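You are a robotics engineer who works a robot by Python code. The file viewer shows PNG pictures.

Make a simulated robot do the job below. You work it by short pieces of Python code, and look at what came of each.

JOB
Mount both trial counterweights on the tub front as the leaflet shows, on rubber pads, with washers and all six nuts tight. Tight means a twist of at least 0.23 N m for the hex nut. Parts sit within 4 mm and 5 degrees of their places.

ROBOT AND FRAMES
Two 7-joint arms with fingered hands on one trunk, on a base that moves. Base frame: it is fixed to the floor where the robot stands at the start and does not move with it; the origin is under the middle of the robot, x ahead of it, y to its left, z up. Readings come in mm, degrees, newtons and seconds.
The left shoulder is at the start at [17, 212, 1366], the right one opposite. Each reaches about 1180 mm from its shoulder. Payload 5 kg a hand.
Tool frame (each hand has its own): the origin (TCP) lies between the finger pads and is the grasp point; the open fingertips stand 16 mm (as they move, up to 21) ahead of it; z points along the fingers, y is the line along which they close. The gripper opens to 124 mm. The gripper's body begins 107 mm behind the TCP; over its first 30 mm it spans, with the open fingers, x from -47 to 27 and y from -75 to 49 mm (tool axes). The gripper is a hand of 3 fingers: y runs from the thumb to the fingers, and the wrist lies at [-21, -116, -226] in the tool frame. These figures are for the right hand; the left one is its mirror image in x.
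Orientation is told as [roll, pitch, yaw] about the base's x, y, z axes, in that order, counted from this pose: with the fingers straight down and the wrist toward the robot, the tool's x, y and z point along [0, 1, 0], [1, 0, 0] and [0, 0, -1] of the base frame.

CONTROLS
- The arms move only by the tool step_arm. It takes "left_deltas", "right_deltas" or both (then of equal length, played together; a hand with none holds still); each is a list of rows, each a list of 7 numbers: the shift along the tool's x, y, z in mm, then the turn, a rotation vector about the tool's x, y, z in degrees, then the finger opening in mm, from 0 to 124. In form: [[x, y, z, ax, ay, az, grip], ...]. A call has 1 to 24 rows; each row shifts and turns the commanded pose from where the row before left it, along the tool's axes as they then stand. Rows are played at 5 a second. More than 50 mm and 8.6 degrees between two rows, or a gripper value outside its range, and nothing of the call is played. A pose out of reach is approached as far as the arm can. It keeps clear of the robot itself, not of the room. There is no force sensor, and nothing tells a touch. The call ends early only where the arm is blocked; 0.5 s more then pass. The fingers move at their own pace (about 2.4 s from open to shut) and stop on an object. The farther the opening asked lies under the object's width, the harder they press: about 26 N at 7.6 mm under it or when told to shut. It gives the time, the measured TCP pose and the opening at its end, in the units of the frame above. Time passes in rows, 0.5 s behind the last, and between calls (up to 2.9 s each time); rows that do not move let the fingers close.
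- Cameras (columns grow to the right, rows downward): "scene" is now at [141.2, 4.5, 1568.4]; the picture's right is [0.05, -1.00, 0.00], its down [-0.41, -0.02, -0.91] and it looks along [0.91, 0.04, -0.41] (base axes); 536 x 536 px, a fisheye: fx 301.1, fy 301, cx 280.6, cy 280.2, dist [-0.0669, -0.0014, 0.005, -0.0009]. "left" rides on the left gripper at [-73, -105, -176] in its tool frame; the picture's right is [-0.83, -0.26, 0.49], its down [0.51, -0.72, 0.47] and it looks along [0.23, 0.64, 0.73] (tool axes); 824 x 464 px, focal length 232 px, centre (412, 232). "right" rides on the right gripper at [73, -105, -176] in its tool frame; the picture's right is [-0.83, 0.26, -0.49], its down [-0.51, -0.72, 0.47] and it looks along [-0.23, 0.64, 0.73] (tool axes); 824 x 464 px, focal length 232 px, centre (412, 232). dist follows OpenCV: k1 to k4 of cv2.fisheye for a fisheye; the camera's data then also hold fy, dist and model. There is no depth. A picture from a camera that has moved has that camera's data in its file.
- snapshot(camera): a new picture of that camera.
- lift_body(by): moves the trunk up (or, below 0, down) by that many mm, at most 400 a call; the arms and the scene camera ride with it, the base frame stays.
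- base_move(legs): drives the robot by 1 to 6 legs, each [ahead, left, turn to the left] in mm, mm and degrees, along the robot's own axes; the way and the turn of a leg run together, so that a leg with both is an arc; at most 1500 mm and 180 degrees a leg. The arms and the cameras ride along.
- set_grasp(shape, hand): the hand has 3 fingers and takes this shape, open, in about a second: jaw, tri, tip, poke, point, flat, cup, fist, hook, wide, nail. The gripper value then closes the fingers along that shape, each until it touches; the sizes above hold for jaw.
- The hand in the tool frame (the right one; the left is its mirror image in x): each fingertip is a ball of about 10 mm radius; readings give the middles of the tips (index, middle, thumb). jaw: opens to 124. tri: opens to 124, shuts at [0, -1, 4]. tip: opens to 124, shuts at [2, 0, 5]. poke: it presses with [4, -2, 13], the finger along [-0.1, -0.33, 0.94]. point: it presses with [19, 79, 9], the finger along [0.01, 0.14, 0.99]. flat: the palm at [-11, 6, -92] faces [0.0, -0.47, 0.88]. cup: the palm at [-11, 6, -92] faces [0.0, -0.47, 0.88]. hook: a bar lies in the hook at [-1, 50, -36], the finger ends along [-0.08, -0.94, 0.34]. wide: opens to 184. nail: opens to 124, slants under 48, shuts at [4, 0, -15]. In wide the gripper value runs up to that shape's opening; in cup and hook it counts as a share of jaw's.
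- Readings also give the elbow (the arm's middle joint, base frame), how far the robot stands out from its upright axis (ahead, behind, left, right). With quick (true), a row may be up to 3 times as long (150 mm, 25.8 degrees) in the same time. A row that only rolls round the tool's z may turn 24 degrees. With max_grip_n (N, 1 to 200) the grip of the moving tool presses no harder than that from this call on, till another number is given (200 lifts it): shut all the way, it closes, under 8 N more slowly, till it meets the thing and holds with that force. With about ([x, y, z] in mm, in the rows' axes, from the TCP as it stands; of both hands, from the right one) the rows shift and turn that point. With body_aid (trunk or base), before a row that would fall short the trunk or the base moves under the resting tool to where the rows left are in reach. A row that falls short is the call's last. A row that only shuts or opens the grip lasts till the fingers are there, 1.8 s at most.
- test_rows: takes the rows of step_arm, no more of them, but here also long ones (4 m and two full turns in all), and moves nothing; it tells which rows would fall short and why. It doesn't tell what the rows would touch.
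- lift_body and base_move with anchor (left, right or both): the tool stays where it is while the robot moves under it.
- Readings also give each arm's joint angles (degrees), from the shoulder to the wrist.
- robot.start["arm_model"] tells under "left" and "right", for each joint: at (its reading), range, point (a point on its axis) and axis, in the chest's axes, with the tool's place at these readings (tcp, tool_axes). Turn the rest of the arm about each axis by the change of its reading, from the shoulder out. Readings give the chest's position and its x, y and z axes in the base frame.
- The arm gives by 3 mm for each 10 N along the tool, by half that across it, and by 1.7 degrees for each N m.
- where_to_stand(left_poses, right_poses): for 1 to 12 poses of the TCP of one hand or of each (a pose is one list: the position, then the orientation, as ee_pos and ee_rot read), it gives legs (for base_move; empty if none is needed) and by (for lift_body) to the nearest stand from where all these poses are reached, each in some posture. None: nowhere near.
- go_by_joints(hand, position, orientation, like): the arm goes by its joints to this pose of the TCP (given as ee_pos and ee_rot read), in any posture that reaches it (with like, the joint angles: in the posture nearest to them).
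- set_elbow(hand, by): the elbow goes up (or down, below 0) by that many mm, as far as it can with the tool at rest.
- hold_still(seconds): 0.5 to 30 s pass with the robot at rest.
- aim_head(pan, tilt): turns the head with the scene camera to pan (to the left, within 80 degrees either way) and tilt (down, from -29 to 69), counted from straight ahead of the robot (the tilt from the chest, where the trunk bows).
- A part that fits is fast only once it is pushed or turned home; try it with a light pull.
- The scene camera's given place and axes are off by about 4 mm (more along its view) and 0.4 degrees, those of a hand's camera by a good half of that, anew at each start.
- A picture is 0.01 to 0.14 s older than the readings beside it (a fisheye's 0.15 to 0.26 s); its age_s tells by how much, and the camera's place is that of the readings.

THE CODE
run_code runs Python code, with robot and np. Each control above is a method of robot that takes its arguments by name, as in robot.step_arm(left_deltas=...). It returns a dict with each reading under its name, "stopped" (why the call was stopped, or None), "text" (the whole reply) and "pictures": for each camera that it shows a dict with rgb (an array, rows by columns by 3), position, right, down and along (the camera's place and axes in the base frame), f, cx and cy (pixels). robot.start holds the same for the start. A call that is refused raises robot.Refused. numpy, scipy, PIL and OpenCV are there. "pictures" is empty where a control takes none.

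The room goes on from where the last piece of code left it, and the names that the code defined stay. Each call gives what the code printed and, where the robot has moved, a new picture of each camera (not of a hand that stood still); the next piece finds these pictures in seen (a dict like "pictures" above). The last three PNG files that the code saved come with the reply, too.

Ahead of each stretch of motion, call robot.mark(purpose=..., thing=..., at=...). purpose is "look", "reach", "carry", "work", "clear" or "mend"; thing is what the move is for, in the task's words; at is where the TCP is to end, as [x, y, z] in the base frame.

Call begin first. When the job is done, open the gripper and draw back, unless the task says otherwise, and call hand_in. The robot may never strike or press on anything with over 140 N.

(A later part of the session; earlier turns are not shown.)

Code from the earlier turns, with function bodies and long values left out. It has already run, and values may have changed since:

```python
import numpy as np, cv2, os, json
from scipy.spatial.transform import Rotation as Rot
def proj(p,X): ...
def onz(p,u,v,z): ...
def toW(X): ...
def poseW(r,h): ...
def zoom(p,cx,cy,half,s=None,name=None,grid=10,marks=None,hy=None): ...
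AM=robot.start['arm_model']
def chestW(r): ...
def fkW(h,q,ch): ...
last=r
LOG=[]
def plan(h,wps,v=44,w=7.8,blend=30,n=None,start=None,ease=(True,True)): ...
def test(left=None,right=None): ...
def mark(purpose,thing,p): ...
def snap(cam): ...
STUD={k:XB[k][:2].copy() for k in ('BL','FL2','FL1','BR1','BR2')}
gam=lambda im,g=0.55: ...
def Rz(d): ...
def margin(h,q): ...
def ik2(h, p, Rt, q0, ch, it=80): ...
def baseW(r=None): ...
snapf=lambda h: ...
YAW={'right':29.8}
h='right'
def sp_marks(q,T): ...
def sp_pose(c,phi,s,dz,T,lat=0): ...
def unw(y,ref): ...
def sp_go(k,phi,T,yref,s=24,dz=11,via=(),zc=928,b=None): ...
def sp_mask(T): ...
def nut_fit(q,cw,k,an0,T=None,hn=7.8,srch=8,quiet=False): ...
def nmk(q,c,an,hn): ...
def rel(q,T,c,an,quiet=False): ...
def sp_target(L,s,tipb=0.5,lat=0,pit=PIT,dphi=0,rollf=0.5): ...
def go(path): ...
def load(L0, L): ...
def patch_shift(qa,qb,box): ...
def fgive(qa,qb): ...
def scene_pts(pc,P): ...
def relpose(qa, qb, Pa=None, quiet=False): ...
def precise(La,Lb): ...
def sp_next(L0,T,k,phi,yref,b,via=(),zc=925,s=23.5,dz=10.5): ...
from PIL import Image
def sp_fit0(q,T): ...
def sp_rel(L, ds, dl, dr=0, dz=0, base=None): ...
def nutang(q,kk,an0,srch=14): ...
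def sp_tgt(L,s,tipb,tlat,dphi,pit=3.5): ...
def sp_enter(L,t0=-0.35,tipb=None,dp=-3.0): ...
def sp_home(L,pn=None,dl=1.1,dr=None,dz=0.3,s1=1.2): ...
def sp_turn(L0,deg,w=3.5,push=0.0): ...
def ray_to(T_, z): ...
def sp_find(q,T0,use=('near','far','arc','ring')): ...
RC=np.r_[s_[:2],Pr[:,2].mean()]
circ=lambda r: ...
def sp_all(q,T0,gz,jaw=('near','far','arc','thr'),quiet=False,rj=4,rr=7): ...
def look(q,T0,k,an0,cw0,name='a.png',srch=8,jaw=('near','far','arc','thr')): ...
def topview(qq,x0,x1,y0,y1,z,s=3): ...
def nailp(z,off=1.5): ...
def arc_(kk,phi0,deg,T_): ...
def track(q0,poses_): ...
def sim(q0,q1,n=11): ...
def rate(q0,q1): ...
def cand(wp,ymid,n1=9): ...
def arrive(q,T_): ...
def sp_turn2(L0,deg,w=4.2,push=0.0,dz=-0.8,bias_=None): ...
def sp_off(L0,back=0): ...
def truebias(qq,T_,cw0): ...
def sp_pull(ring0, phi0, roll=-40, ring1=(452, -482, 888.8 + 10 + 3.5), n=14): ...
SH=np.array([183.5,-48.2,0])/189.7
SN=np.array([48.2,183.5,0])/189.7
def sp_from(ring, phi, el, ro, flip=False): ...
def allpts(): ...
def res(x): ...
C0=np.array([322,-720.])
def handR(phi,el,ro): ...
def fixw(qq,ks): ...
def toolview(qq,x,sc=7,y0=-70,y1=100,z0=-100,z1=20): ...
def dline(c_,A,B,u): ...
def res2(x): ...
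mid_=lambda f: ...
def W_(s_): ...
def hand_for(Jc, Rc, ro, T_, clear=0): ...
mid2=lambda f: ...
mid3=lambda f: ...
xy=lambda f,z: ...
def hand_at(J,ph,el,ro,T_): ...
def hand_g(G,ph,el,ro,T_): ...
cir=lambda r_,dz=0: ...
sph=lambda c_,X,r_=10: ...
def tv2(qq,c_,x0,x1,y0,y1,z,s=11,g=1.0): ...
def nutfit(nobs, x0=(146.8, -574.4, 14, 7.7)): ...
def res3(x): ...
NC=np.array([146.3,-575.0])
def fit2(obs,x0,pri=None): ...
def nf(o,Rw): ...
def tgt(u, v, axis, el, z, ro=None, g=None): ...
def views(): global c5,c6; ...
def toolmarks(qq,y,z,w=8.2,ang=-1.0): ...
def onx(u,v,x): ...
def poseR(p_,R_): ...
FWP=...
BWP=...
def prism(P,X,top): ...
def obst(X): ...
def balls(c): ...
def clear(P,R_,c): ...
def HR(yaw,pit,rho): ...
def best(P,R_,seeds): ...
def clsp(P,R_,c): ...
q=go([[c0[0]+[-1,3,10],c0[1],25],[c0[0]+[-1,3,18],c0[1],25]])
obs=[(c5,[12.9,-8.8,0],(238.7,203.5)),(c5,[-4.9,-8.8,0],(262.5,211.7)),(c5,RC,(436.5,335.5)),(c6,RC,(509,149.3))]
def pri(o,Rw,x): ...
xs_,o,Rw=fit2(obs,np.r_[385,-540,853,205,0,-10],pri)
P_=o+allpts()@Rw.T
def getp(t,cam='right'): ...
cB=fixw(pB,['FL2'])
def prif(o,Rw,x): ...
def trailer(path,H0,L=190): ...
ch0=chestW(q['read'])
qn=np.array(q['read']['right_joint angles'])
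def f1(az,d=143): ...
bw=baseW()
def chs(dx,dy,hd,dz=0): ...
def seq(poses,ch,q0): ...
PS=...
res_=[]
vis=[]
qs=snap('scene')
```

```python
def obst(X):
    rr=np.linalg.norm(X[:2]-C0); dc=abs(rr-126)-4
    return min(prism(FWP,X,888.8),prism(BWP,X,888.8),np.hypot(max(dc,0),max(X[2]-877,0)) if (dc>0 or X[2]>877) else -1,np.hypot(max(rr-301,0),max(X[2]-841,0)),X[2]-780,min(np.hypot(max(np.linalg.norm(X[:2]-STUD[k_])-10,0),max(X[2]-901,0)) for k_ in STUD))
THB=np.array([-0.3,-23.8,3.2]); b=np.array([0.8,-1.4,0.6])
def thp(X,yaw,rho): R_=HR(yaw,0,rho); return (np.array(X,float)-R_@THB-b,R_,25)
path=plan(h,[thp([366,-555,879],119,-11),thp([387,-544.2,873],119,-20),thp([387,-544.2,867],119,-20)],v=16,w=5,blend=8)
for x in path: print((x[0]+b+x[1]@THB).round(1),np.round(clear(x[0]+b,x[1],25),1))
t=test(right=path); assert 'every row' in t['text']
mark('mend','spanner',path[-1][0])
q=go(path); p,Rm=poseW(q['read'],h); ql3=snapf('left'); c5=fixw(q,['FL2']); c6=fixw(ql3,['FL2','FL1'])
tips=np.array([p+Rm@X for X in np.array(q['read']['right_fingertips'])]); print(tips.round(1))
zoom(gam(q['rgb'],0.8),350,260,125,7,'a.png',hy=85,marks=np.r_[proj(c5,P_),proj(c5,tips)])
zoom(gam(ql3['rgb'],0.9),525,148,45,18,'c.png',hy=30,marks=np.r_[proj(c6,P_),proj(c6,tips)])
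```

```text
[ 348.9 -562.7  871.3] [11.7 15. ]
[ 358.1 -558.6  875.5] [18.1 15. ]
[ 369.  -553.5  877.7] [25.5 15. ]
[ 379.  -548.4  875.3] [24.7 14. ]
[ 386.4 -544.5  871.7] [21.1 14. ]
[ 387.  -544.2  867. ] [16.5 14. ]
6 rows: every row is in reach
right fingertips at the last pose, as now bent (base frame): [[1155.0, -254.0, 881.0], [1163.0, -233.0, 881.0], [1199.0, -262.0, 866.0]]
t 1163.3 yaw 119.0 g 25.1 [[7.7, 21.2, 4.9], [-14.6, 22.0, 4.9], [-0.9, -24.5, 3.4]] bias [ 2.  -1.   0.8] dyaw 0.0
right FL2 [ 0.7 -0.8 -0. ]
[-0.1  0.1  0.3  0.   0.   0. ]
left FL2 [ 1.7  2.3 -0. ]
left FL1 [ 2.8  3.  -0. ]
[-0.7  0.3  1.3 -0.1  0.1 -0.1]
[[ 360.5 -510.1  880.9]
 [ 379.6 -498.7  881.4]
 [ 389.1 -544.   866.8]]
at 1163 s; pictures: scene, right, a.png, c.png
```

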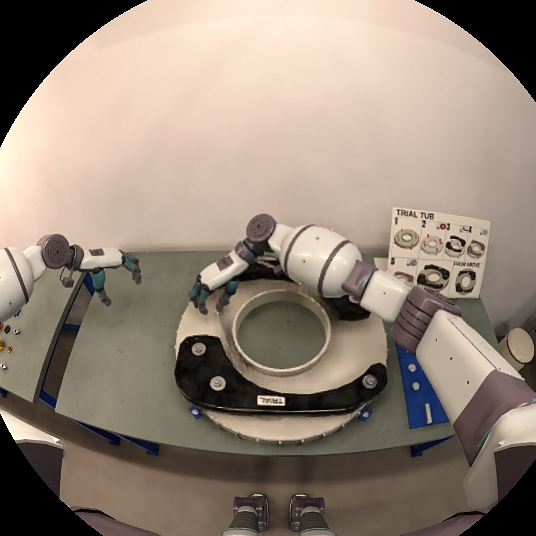

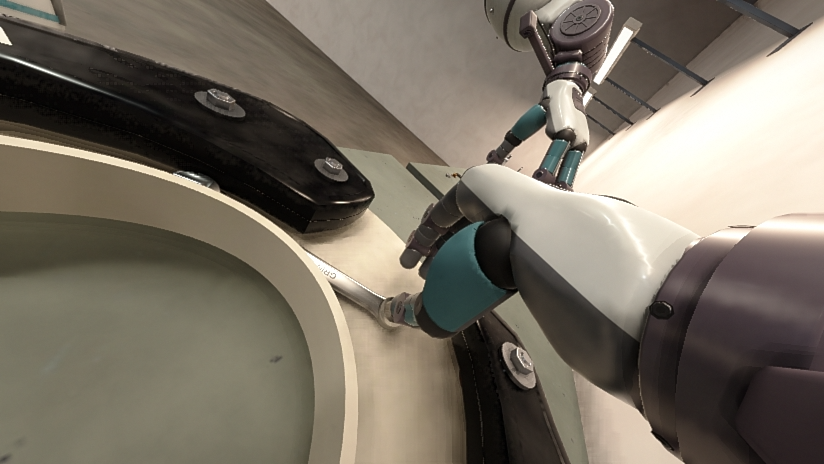

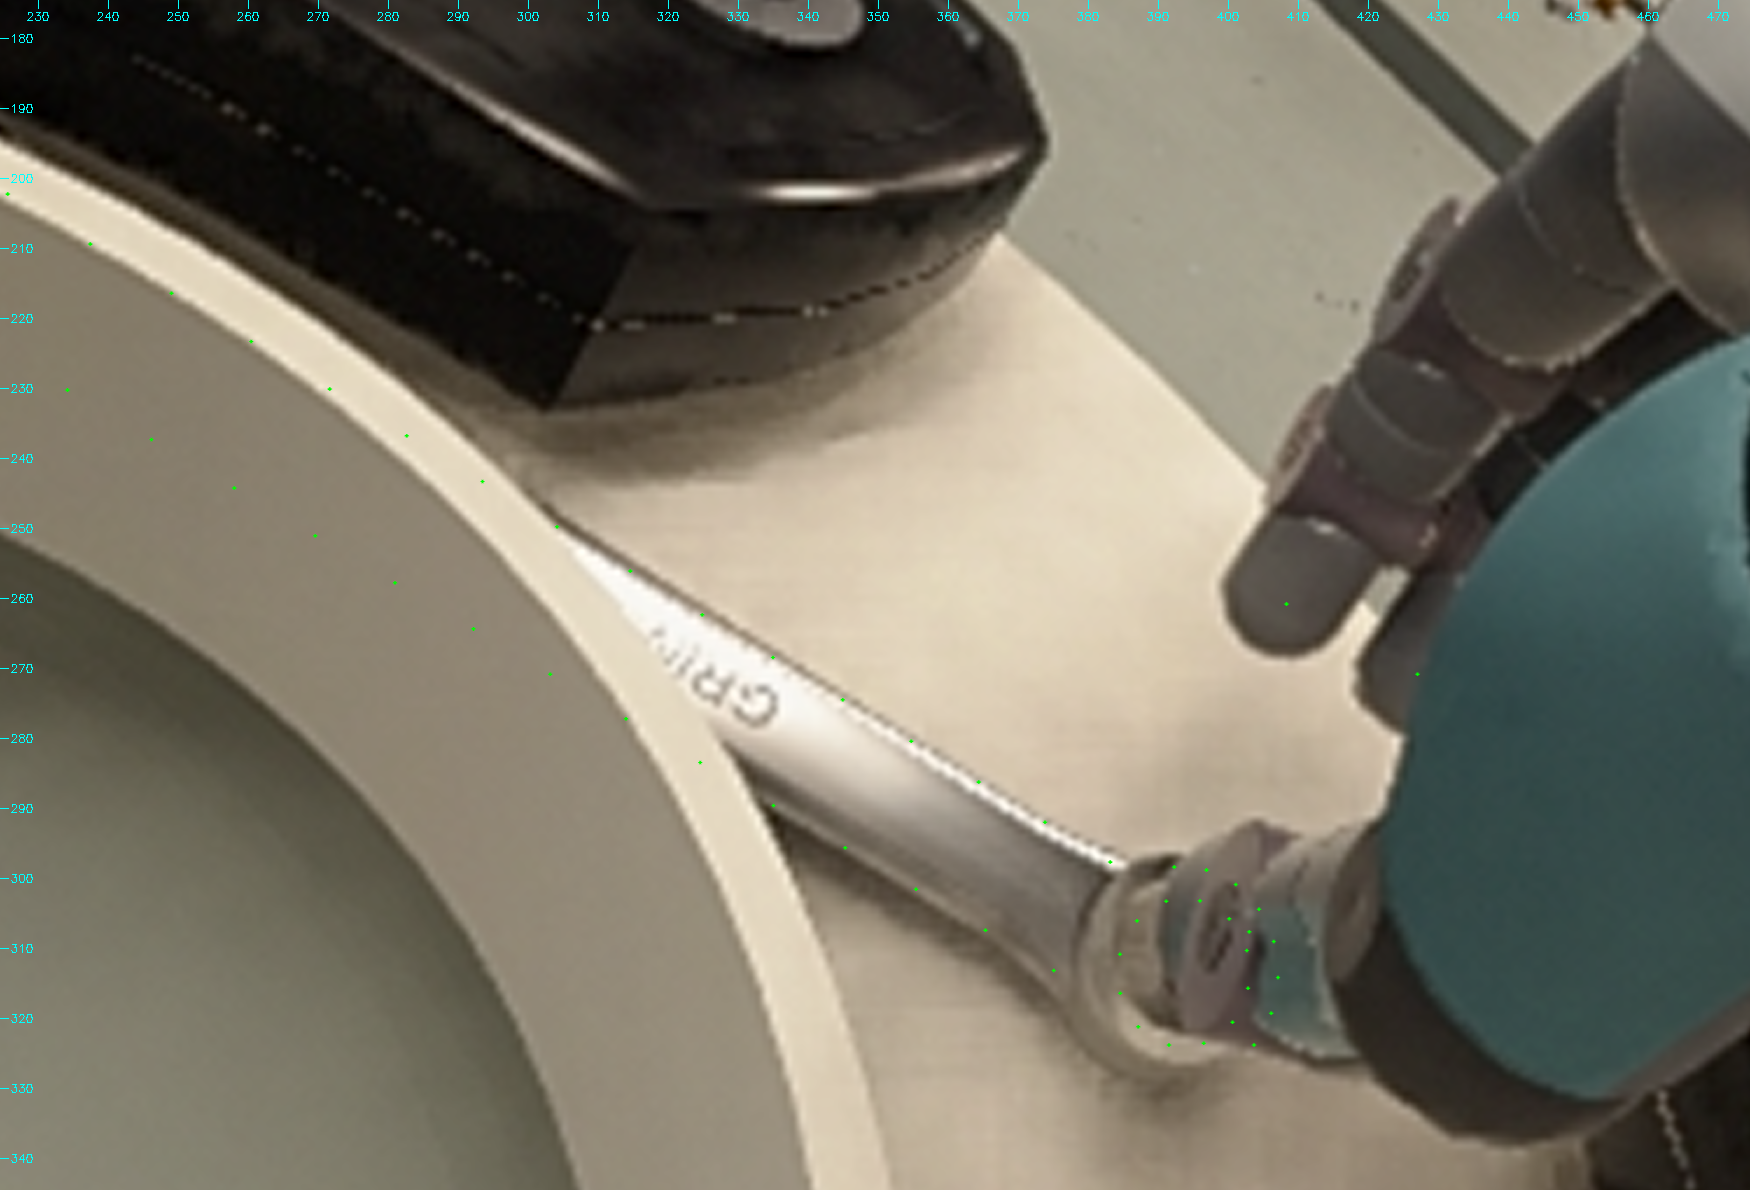

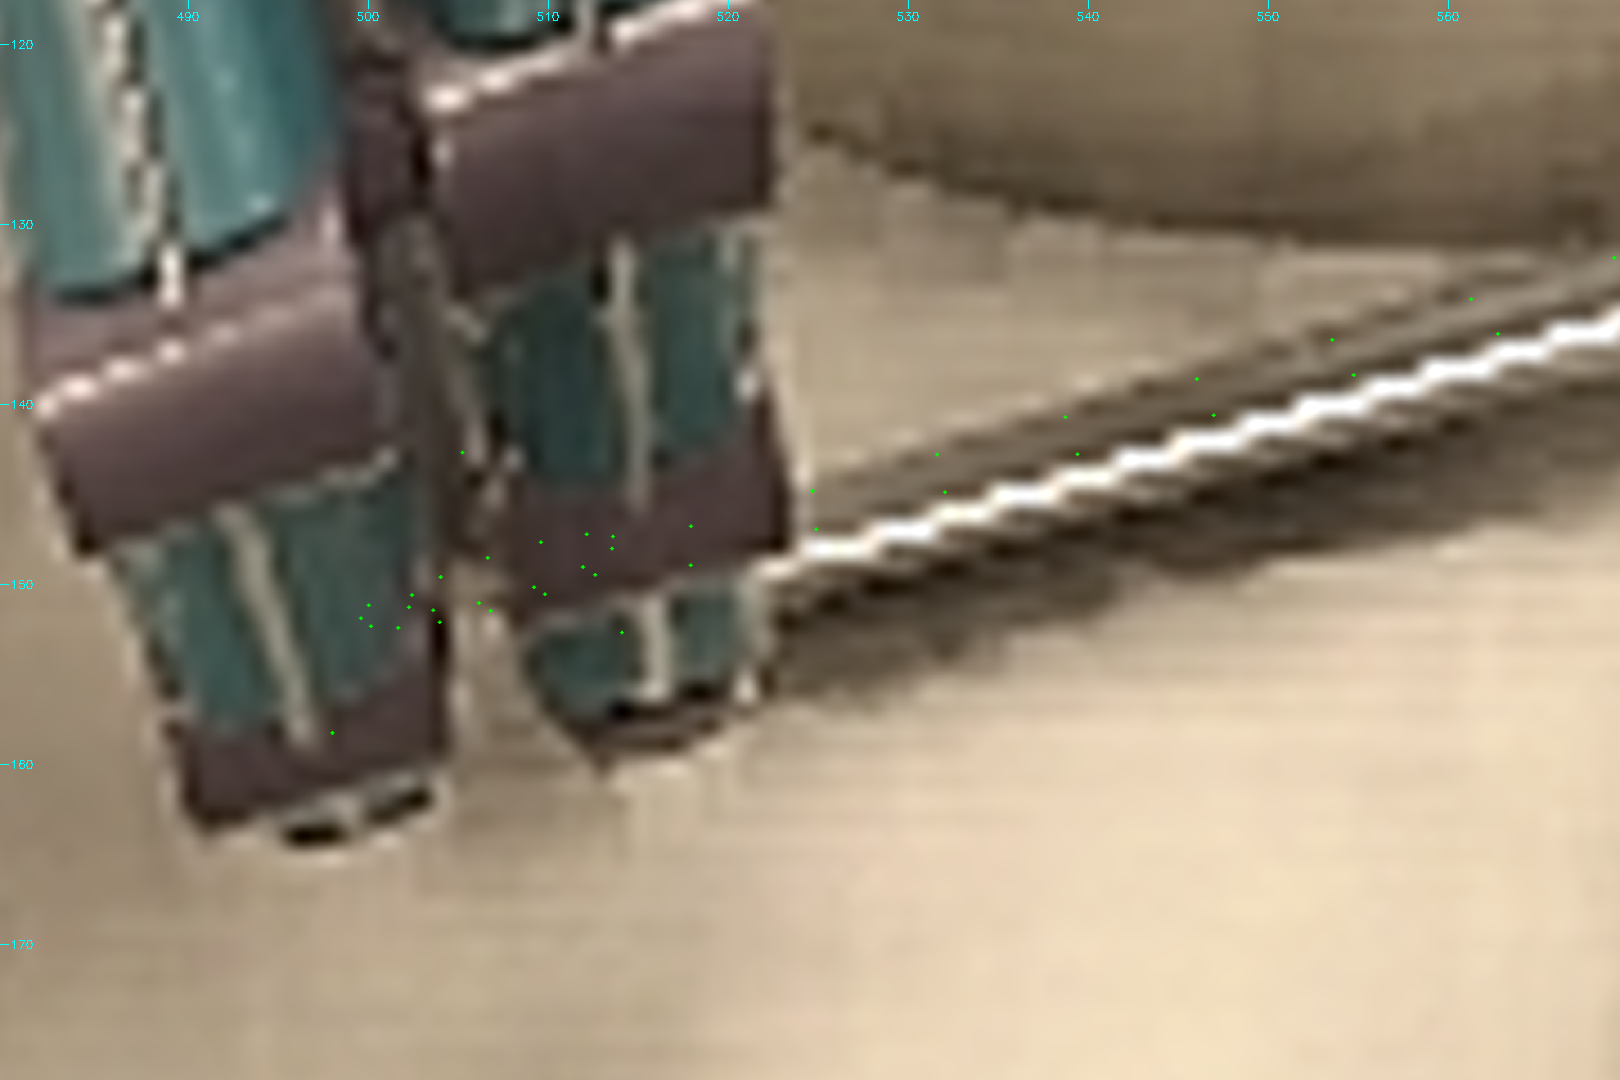

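```python
c5o,c6o=obs[0][0],obs[3][0]
def cdist(c_,o,Rw,r_,u):
    a=np.linspace(0,2*np.pi,240); U=proj(c_,o+(RC+np.c_[r_*np.cos(a),r_*np.sin(a),0*a])@Rw.T); cen=proj(c_,o+Rw@RC); d=np.linalg.norm(U-u,axis=1); i=d.argmin(); return np.linalg.norm(u-cen)-np.linalg.norm(U[i]-cen)
def pri3(o,Rw,x):
    def L(sg,z,a=50,b=170): return o+Rw@(-SH*a+SN*sg*W_(a)+[0,0,z]),o+Rw@(-SH*b+SN*sg*W_(b)+[0,0,z])
    e=[dline(c5o,*L(-1,-1.5),(390,294.3)),dline(c5o,*L(-1,-1.5),(364,277.3)),dline(c5o,*L(1,-1.5),(388,313.5)),dline(c5o,*L(1,-1.5),(373,304.7)),dline(c6,*L(-1,-1.8),(560,138.2)),dline(c6,*L(-1,-1.8),(527,147.8)),dline(c6,*L(1,-1.5),(540,140))]
    e+=[dline(c5,*L(-1,-1.5),(365,286.3)),dline(c5,*L(-1,-1.5),(335,268.5)),dline(c5,*L(1,-1.5),(360,304.5)),dline(c5,*L(1,-1.5),(340,291.5))]
    e+=[cdist(c5,o,Rw,12.5,np.array(u)) for u in ((378.6,312),(381,302.5),(383,322),(392,326.5))]
    return e
xs_,o,Rw=fit2(obs,xs_,pri3); P_=o+allpts()@Rw.T
zoom(gam(q['rgb'],0.9),385,305,40,22,'a.png',hy=30,marks=np.r_[proj(c5,P_),proj(c5,tips)])
```

```text
[ 385.7 -544.   854.7  203.5    1.4  -28.2] rms 0.97 jaw [ 211.6 -619.1  848.6] ring in tool [  1.9 -26.4  20.1]
axis 216.6; origin u -54.2 v -53.5 z -49.3; far tip u -38.8 v -51.9 z -47.2; near tip u -46.4 v -65.7 z -55.2
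at 1163 s; pictures: a.png
```

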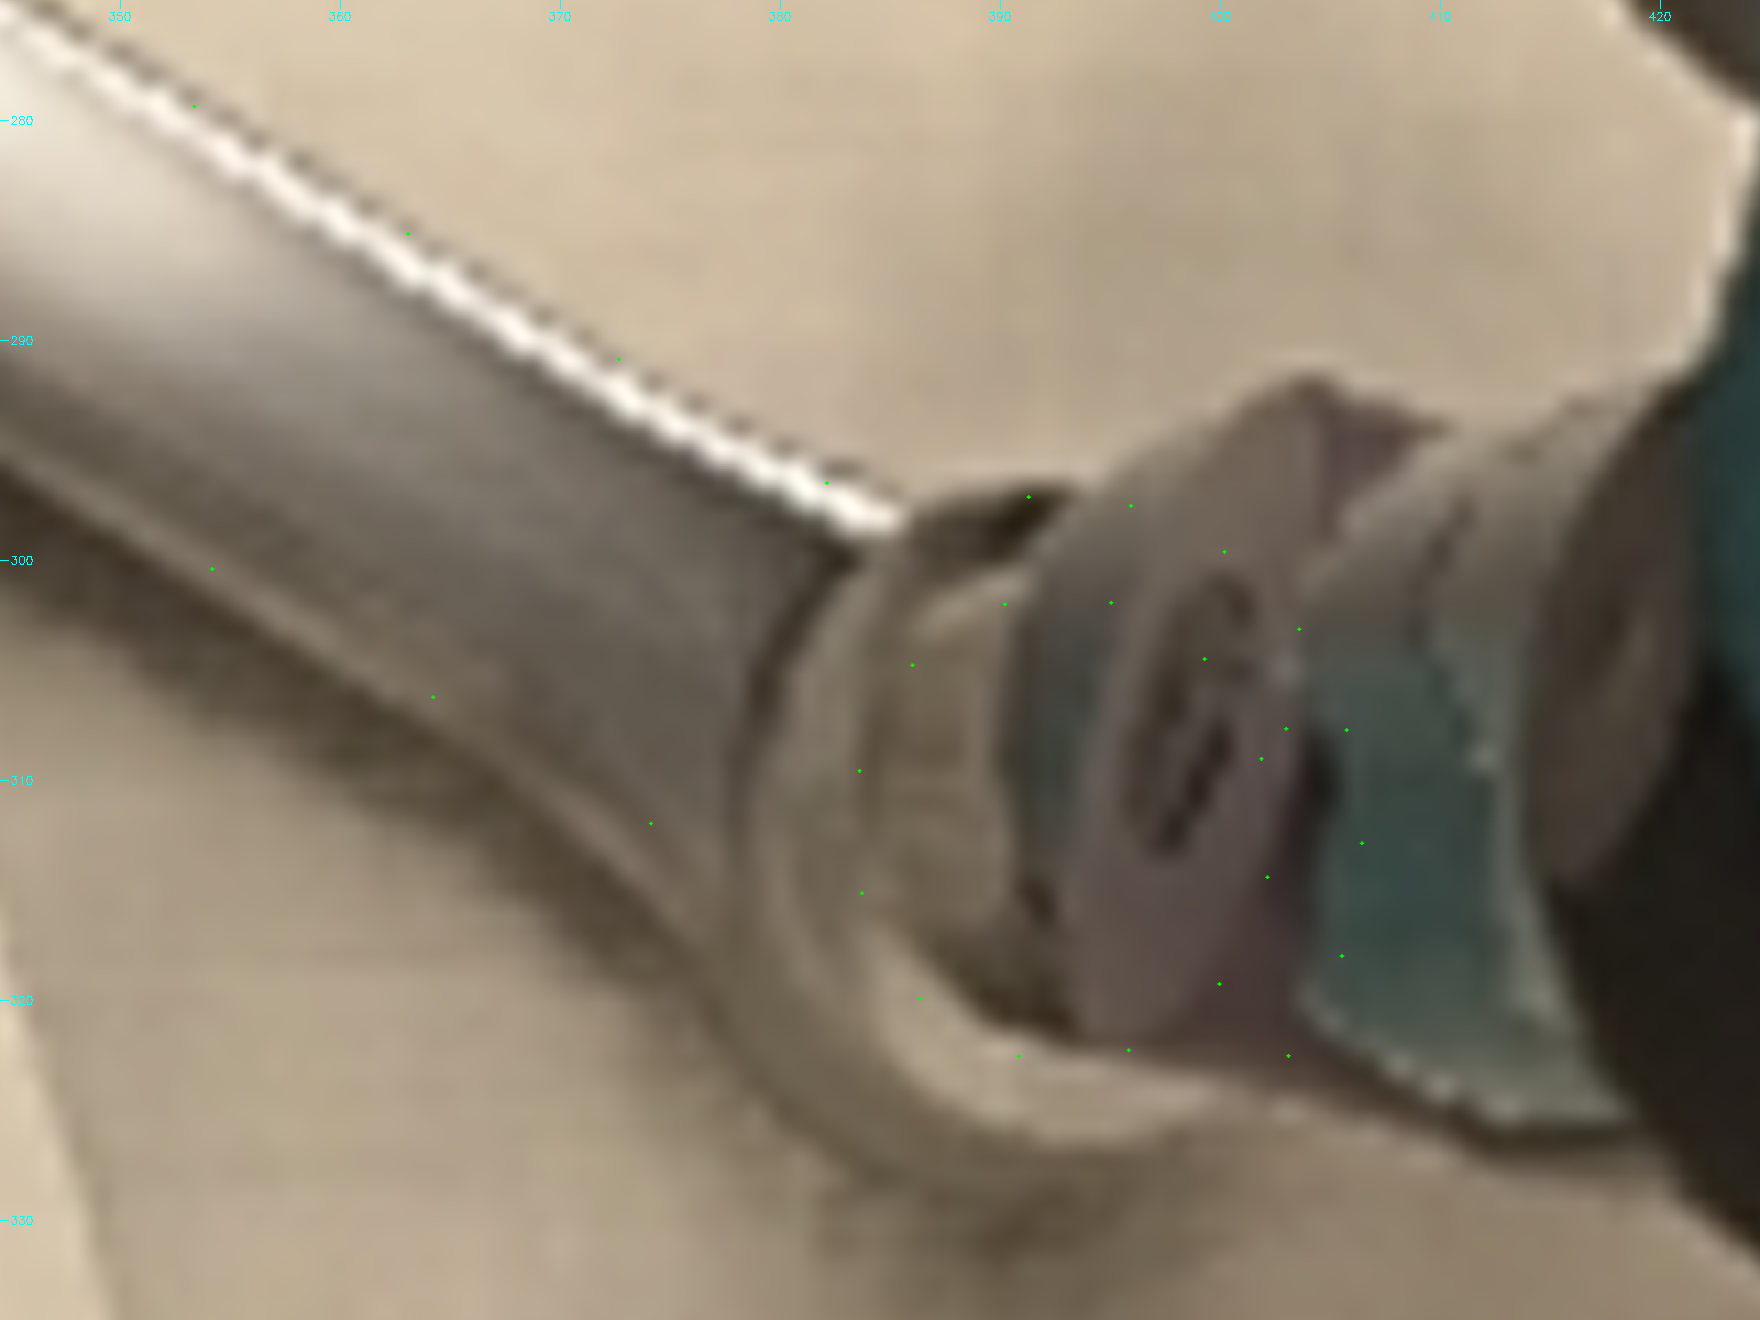

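```python
THB=np.array([-0.7,-24.3,3.4]); b=np.array([2,-1,0.8])
path=[thp([386.4,-545.2,862],119,-20),thp([386.2,-545.3,858.3],119,-20),thp([384,-543.6,856],119,-18),thp([380.5,-541,854.5],119,-15),thp([377,-537.5,853.8],119,-13),thp([375,-533,853.8],119,-12),thp([375,-530,853.8],119,-12)]
t=test(right=path); assert 'every row' in t['text']
mark('mend','spanner',path[-1][0])
q=go(path); p,Rm=poseW(q['read'],h); ql3=snapf('left'); c5=fixw(q,['FL2']); c6=fixw(ql3,['FL2','FL1'])
tips=np.array([p+Rm@X for X in np.array(q['read']['right_fingertips'])]); print(tips.round(1))
zoom(gam(q['rgb'],0.8),310,250,135,7,'a.png',hy=90,marks=np.r_[proj(c5,tips)])
zoom(gam(ql3['rgb'],0.9),545,148,60,15,'c.png',hy=30,marks=np.r_[proj(c6,tips)])
```

```text
7 rows: every row is in reach
right fingertips at the last pose, as now bent (base frame): [[1134.0, -252.0, 862.0], [1142.0, -230.0, 862.0], [1180.0, -260.0, 853.0]]
t 1165.1 yaw 119.0 g 25.2 [[7.7, 21.2, 4.9], [-14.6, 22.0, 4.9], [0.4, -23.7, 3.8]] bias [ 1.3 -0.8  3.7] dyaw -0.39
right FL2 [-0.4  0.6 -0. ]
[ 0.  -0.2 -0.2 -0.  -0.   0. ]
left FL2 [ 2.4  2.9 -0. ]
left FL1 [ 3.5  3.3 -0. ]
[-1.1 -0.1  1.3 -0.1  0.1 -0.2]
[[ 345.4 -494.5  864.3]
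 [ 364.6 -483.2  864.8]
 [ 373.  -529.9  856.6]]
at 1165 s; pictures: scene, right, a.png, c.png
```

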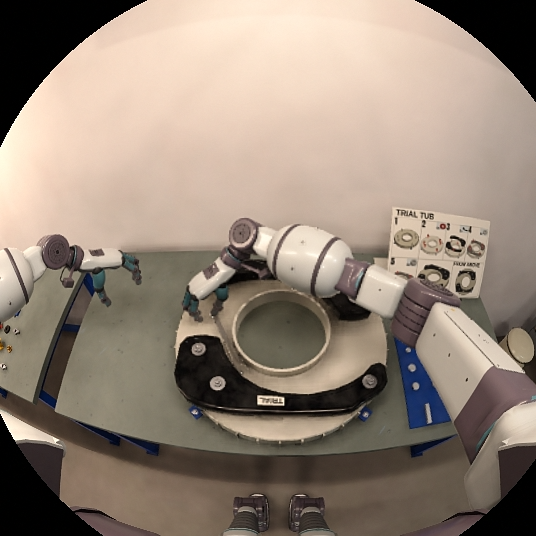

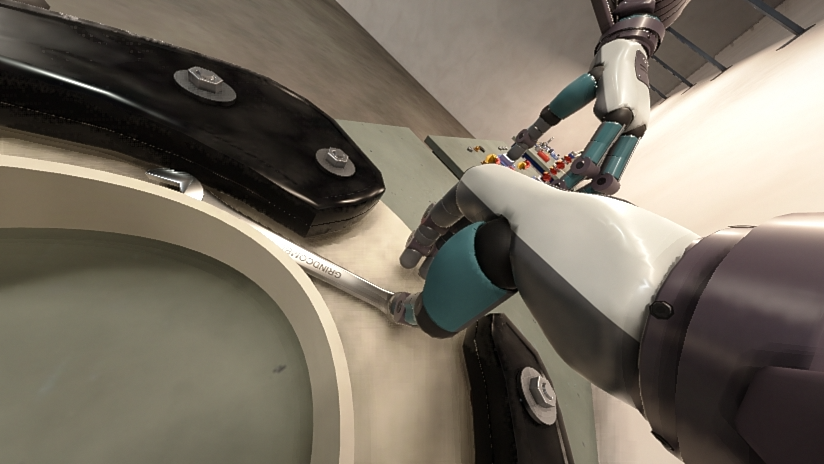

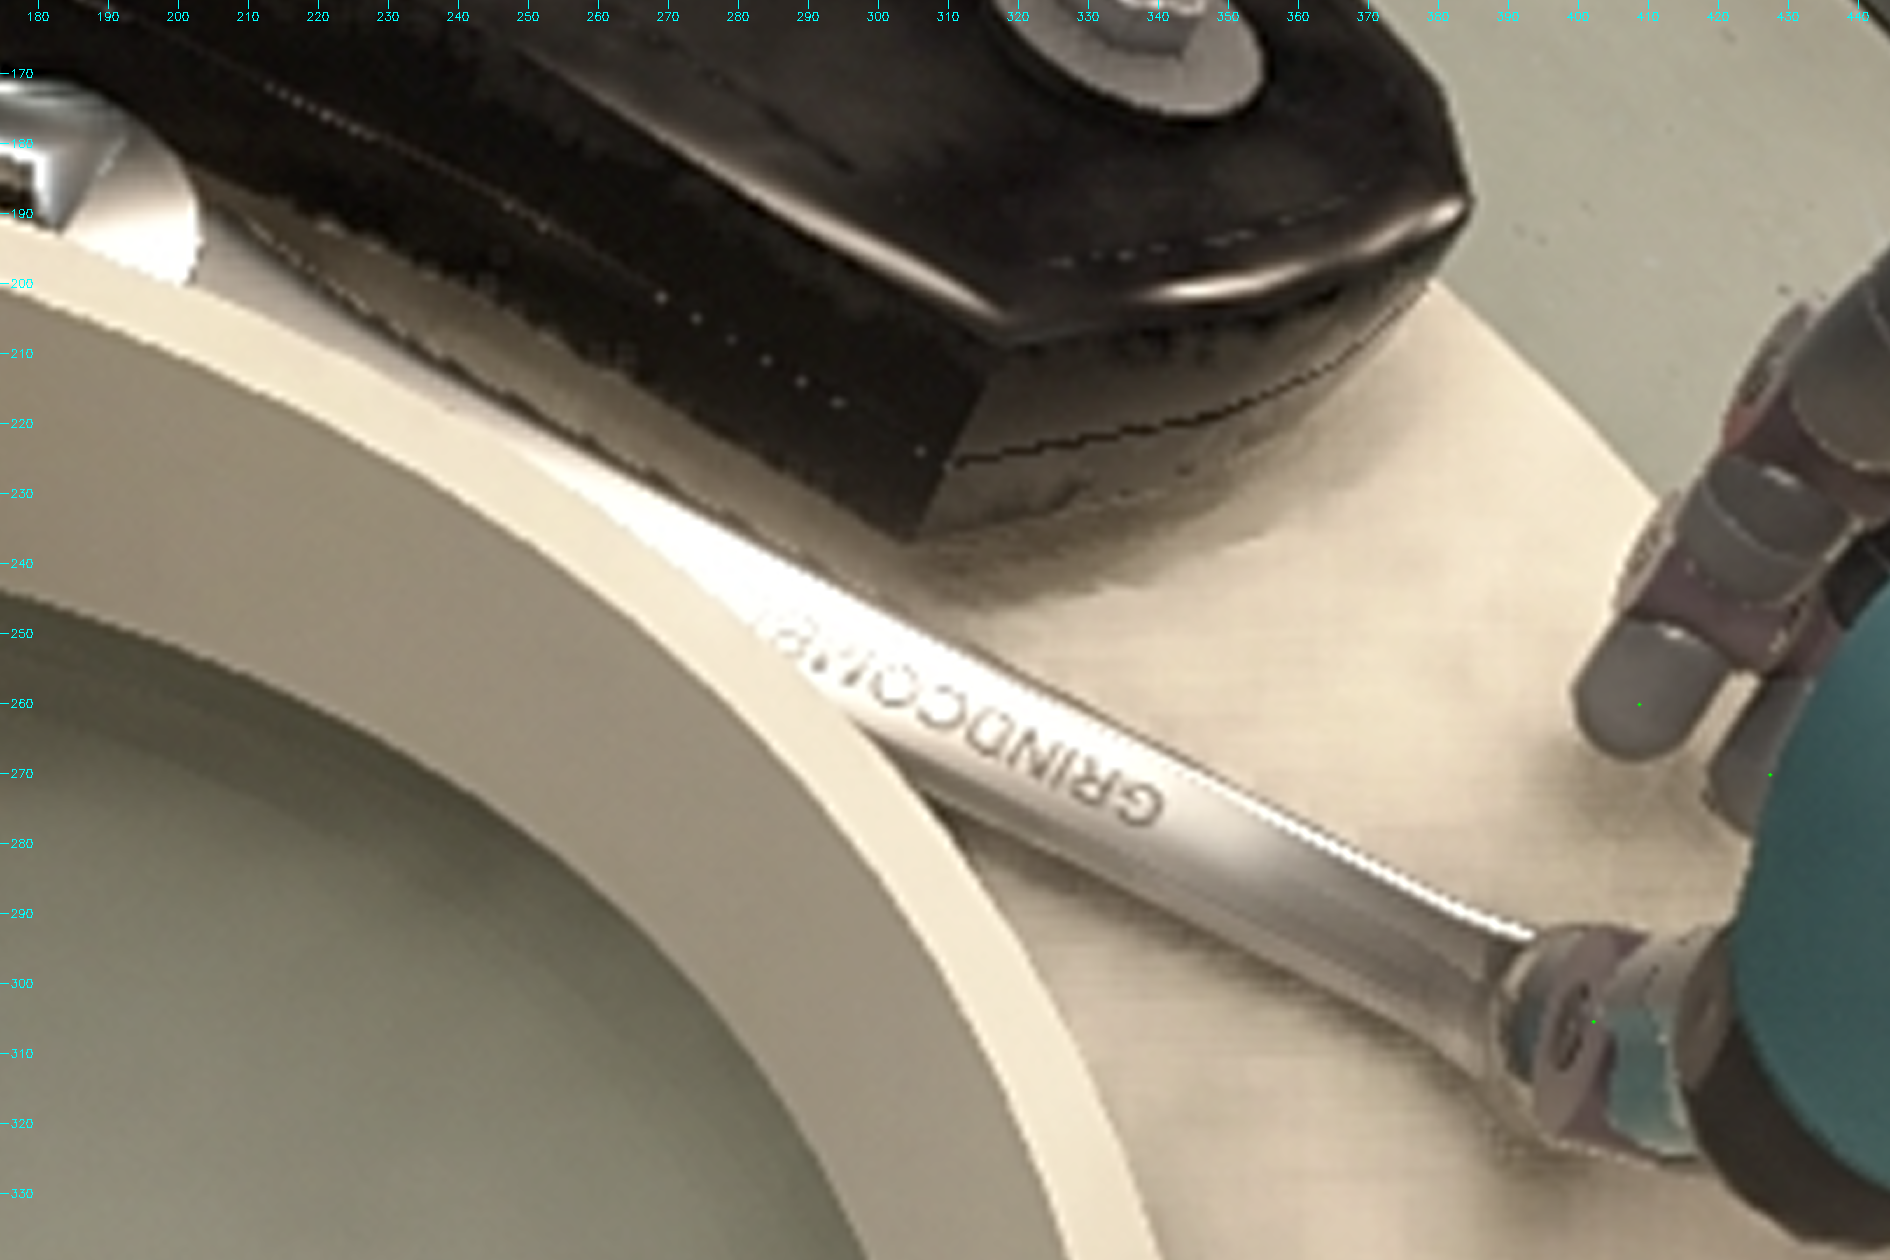

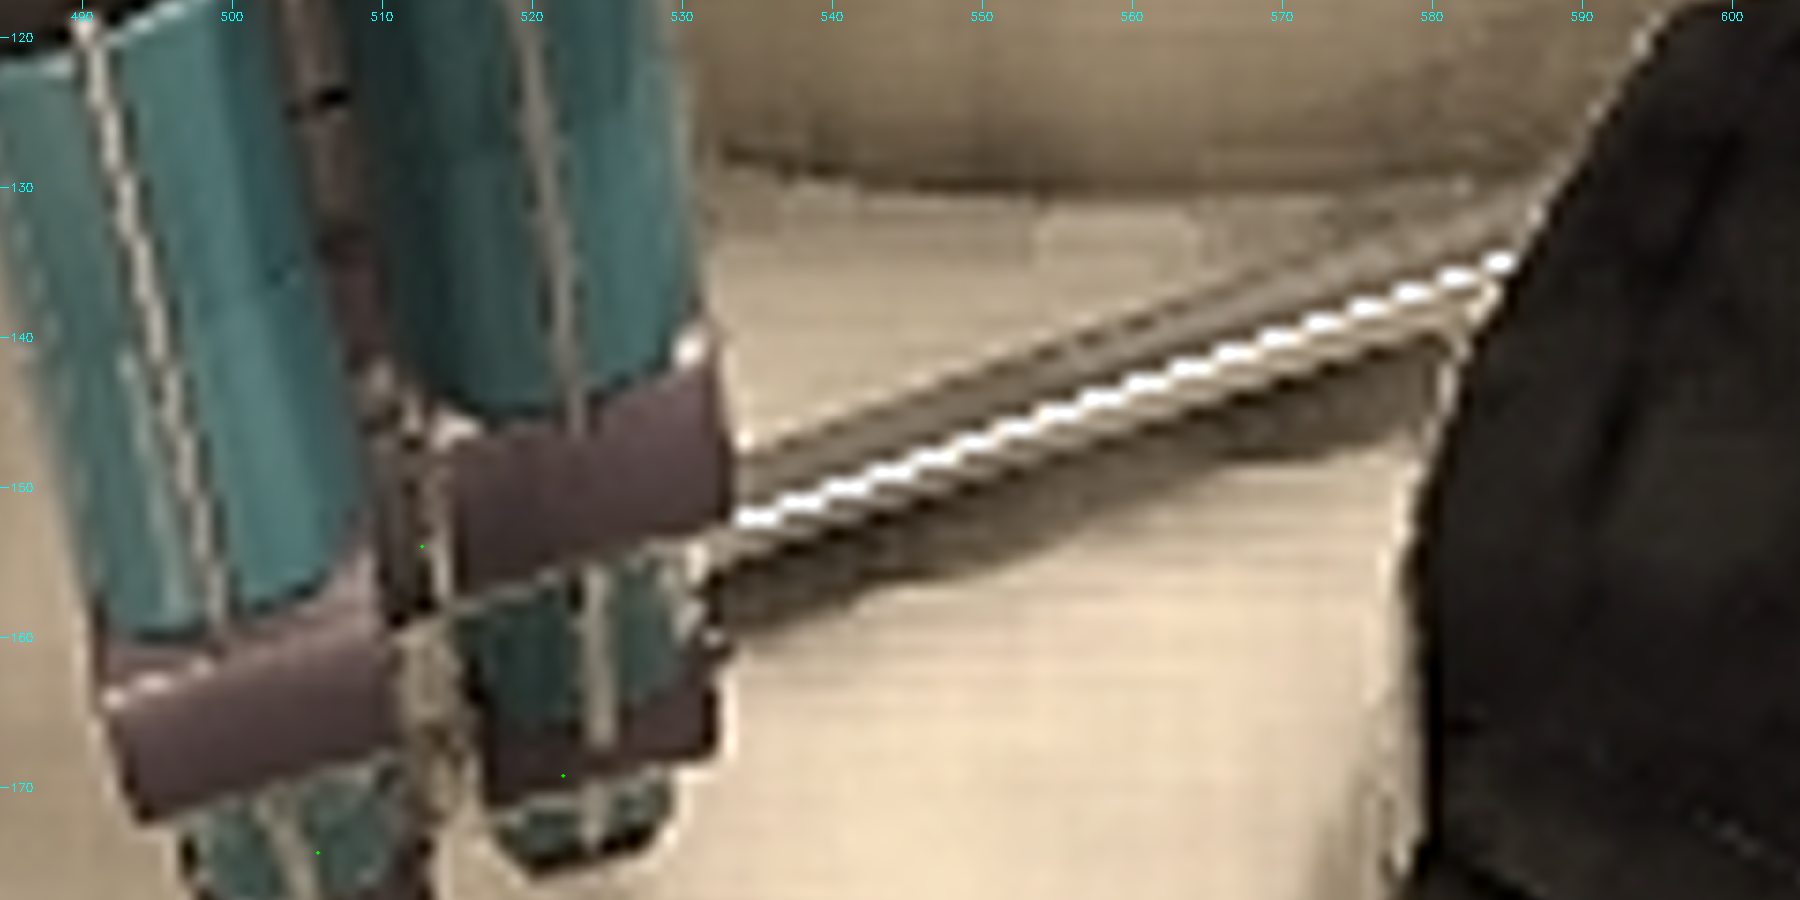

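```python
zoom(gam(q['rgb'],0.6),178,186,42,21,'a.png',hy=26)
zoom(gam(getp(1163.3)['rgb'],0.6),198,186,42,21,'b.png',hy=26)
```

```text
at 1165 s; pictures: a.png, b.png
```

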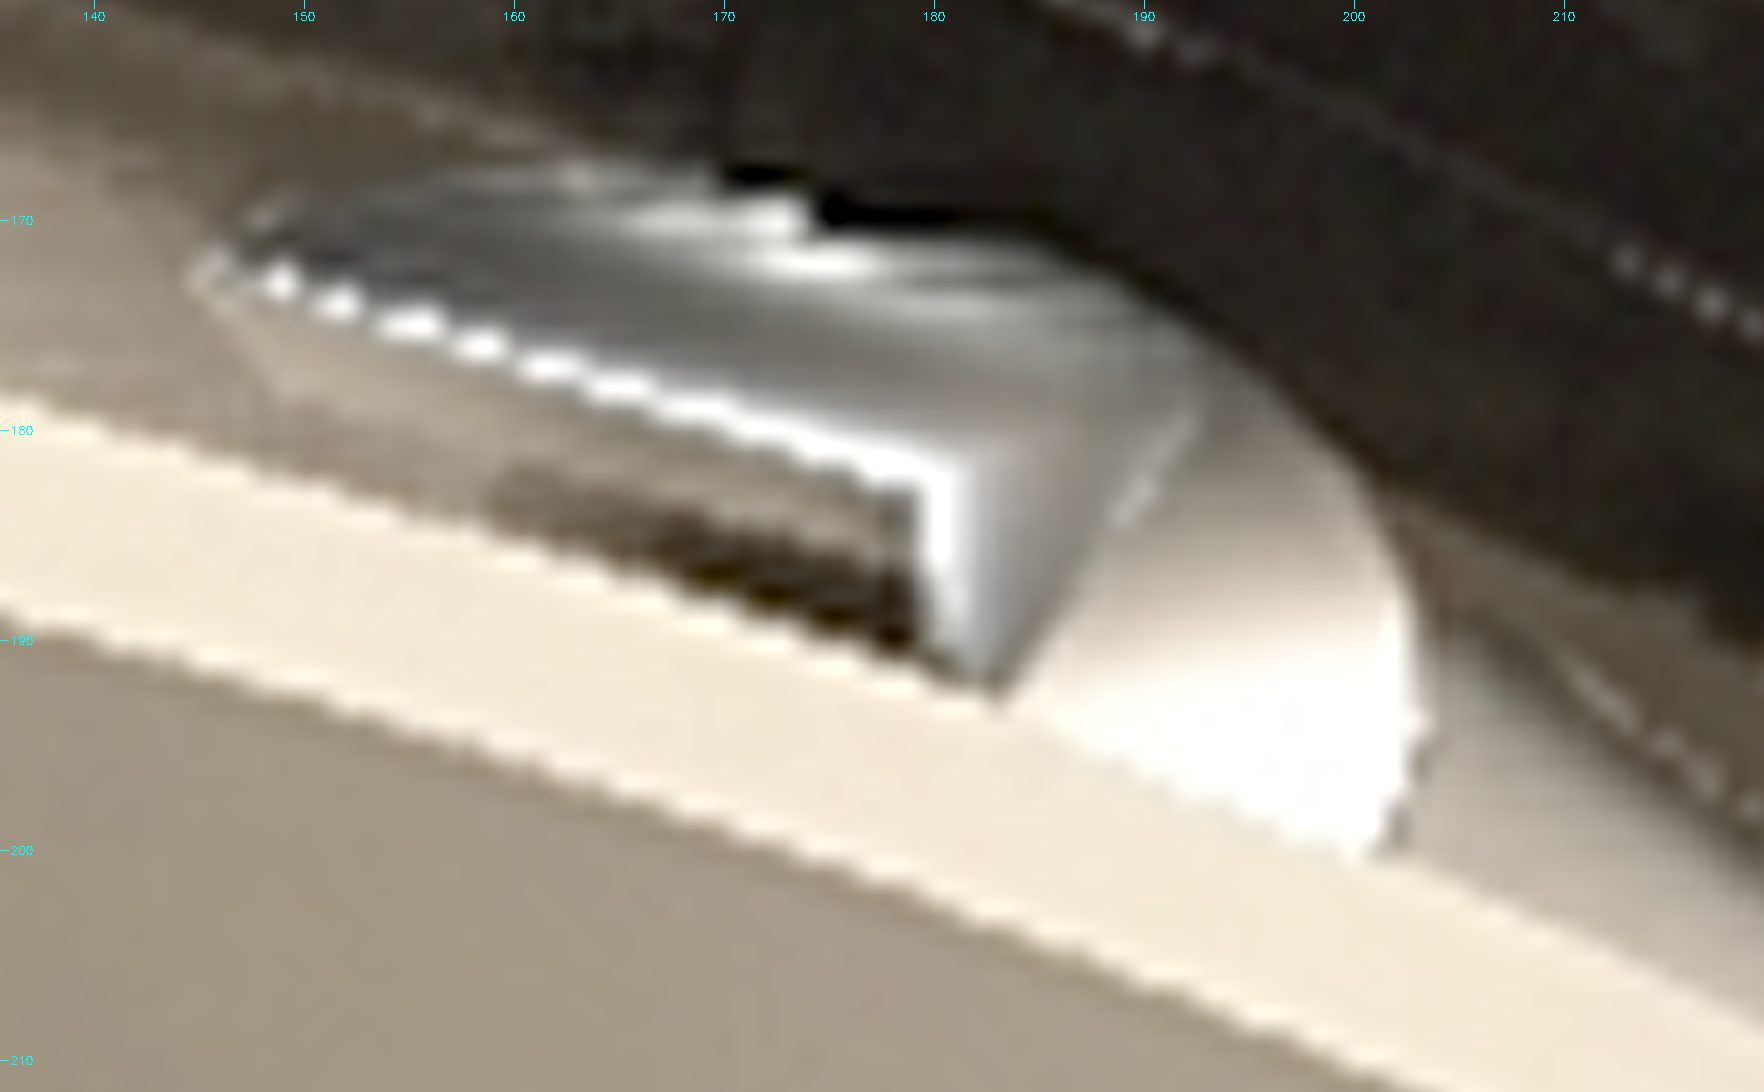

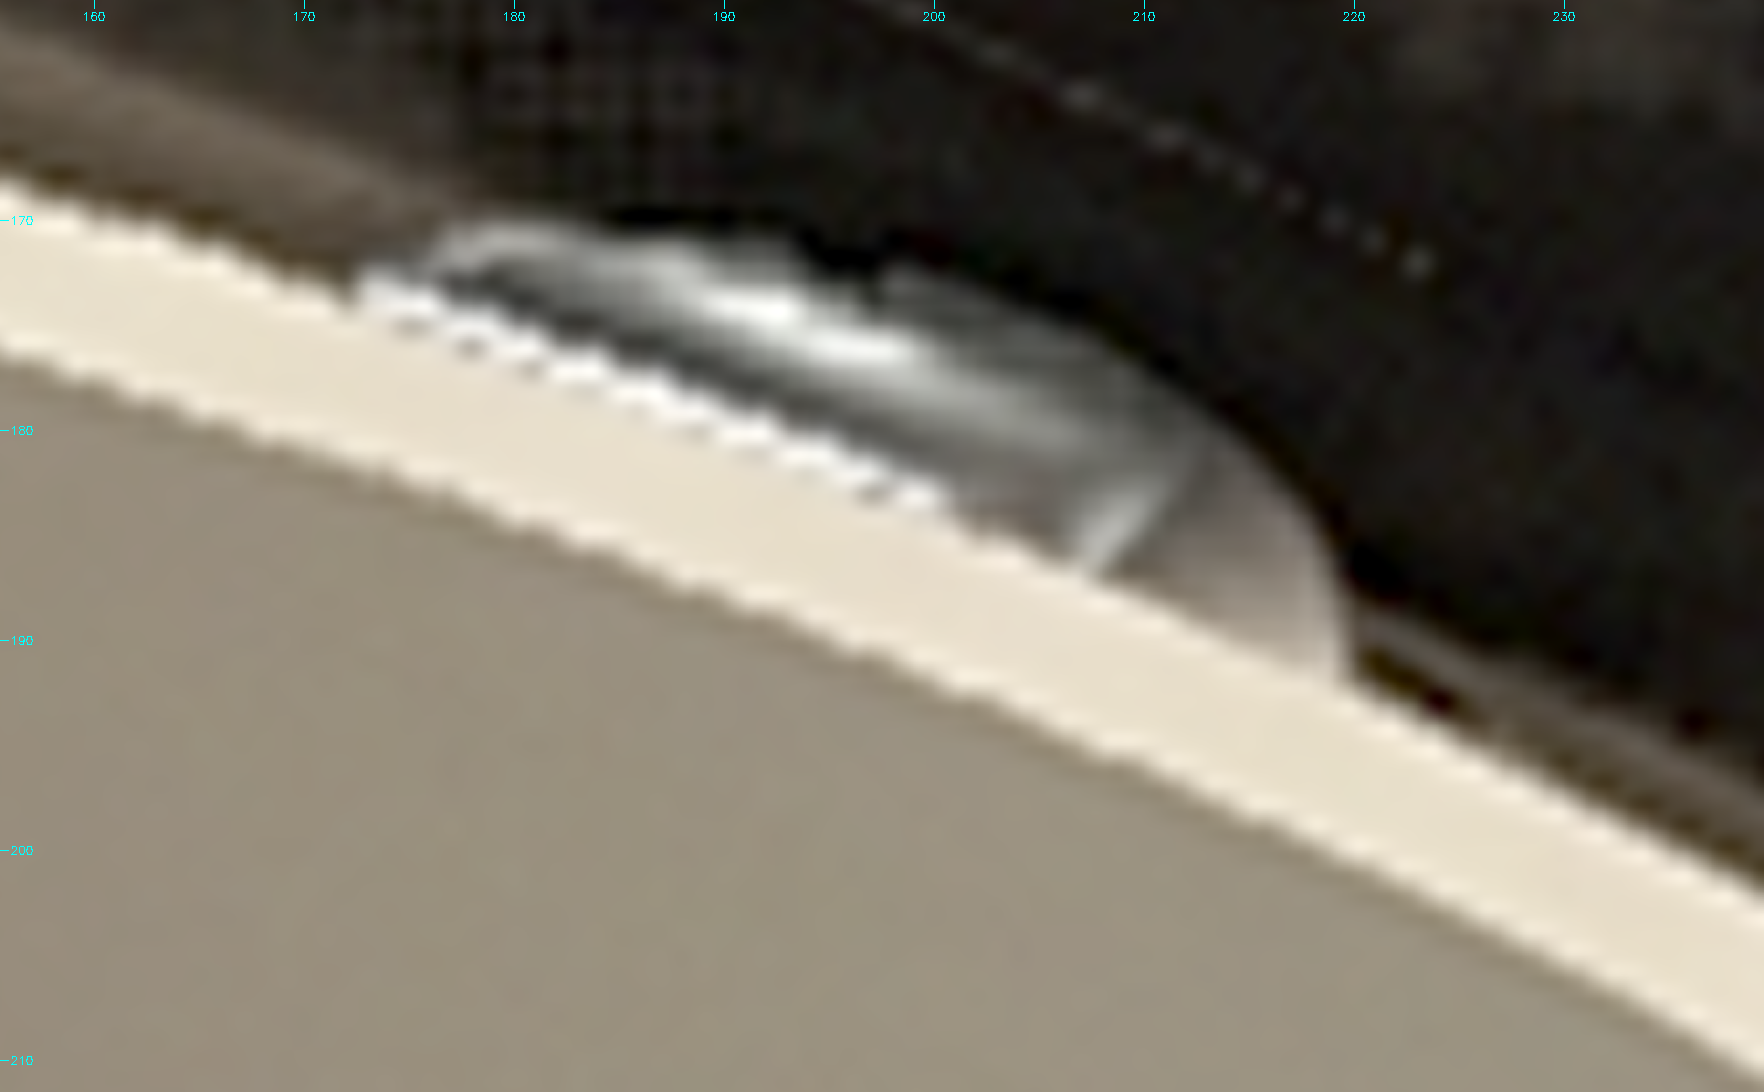

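```python
obs=[(c5,[12.9,-8.8,0],(145.2,172.3)),(c5,[-4.9,-8.8,0],(179.5,182.6))]
def pri4(o,Rw,x):
    def L(sg,z,a=50,b=170): return o+Rw@(-SH*a+SN*sg*W_(a)+[0,0,z]),o+Rw@(-SH*b+SN*sg*W_(b)+[0,0,z])
    e=[dline(c5,*L(-1,-1.5),(370,282.5)),dline(c5,*L(-1,-1.5),(290,241.5)),dline(c5,*L(1,-1.5),(360,298)),dline(c5,*L(1,-1.5),(320,278)),dline(c6,*L(-1,-1.8),(580,136.3)),dline(c6,*L(-1,-1.8),(537,151.5)),dline(c6,*L(1,-1.5),(545,144.3)),dline(c6,*L(1,-1.5),(570,135.5))]
    a=np.linspace(0,2*np.pi,60); low=(o+np.c_[18*np.cos(a),18*np.sin(a),-6.9+0*a]@Rw.T)[:,2].min(); low2=(o+(RC+np.c_[12.7*np.cos(a),12.7*np.sin(a),-9.9+0*a])@Rw.T)[:,2].min()
    return np.r_[e,(o+Rw@(RC+[0,0,5.3])-tips[2])/1.2,(low-841)/1.0,(low2-841)/1.0]
xs_,o,Rw=fit2(obs,np.r_[373,-530,852,208,0.5,-8],pri4); P_=o+allpts()@Rw.T; print(np.round(pri4(o,Rw,xs_),1))
for z_ in (848,852,856,860): X=onz(c5,183,171,z_); print(z_,X.round(1),np.linalg.norm(X[:2]-C0).round(1))
for u in ((140,161),(163,167),(203,183),(230,196),(270,217),(304,236.5)): X=onz(c5,*u,855.5); print(u,X.round(1),np.linalg.norm(X[:2]-C0).round(1))
zoom(gam(q['rgb'],0.6),270,240,135,7,'a.png',hy=90,marks=proj(c5,P_))
```

```text
[ 374.2 -528.1  853.2  210.     0.   -14.2] rms 0.92 jaw [ 209.6 -622.6  851.7] ring in tool [ -1.3 -23.2  12.1]
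axis 224.3; origin u -51.5 v -58.2 z -46.9; far tip u -36.0 v -57.9 z -45.6; near tip u -45.3 v -72.2 z -49.8
[-2.   0.1  1.8 -0.3  1.4  0.3  0.  -0.3  1.5  0.5  1.5 -0.4 -0.5]
848 [ 190.5 -605.2  848. ] 174.5
852 [ 194.6 -606.6  852. ] 170.5
856 [ 198.7 -608.   856. ] 166.5
860 [ 202.8 -609.5  860. ] 162.5
(140, 161) [ 186.7 -625.2  855.5] 165.2
(163, 167) [ 193.3 -616.5  855.5] 165.2
(203, 183) [ 211.3 -601.7  855.5] 162.0
(230, 196) [ 226.8 -591.7  855.5] 159.7
(270, 217) [ 253.2 -576.5  855.5] 159.1
(304, 236.5) [ 279.1 -563.4  855.5] 162.4
at 1165 s; pictures: a.png
```

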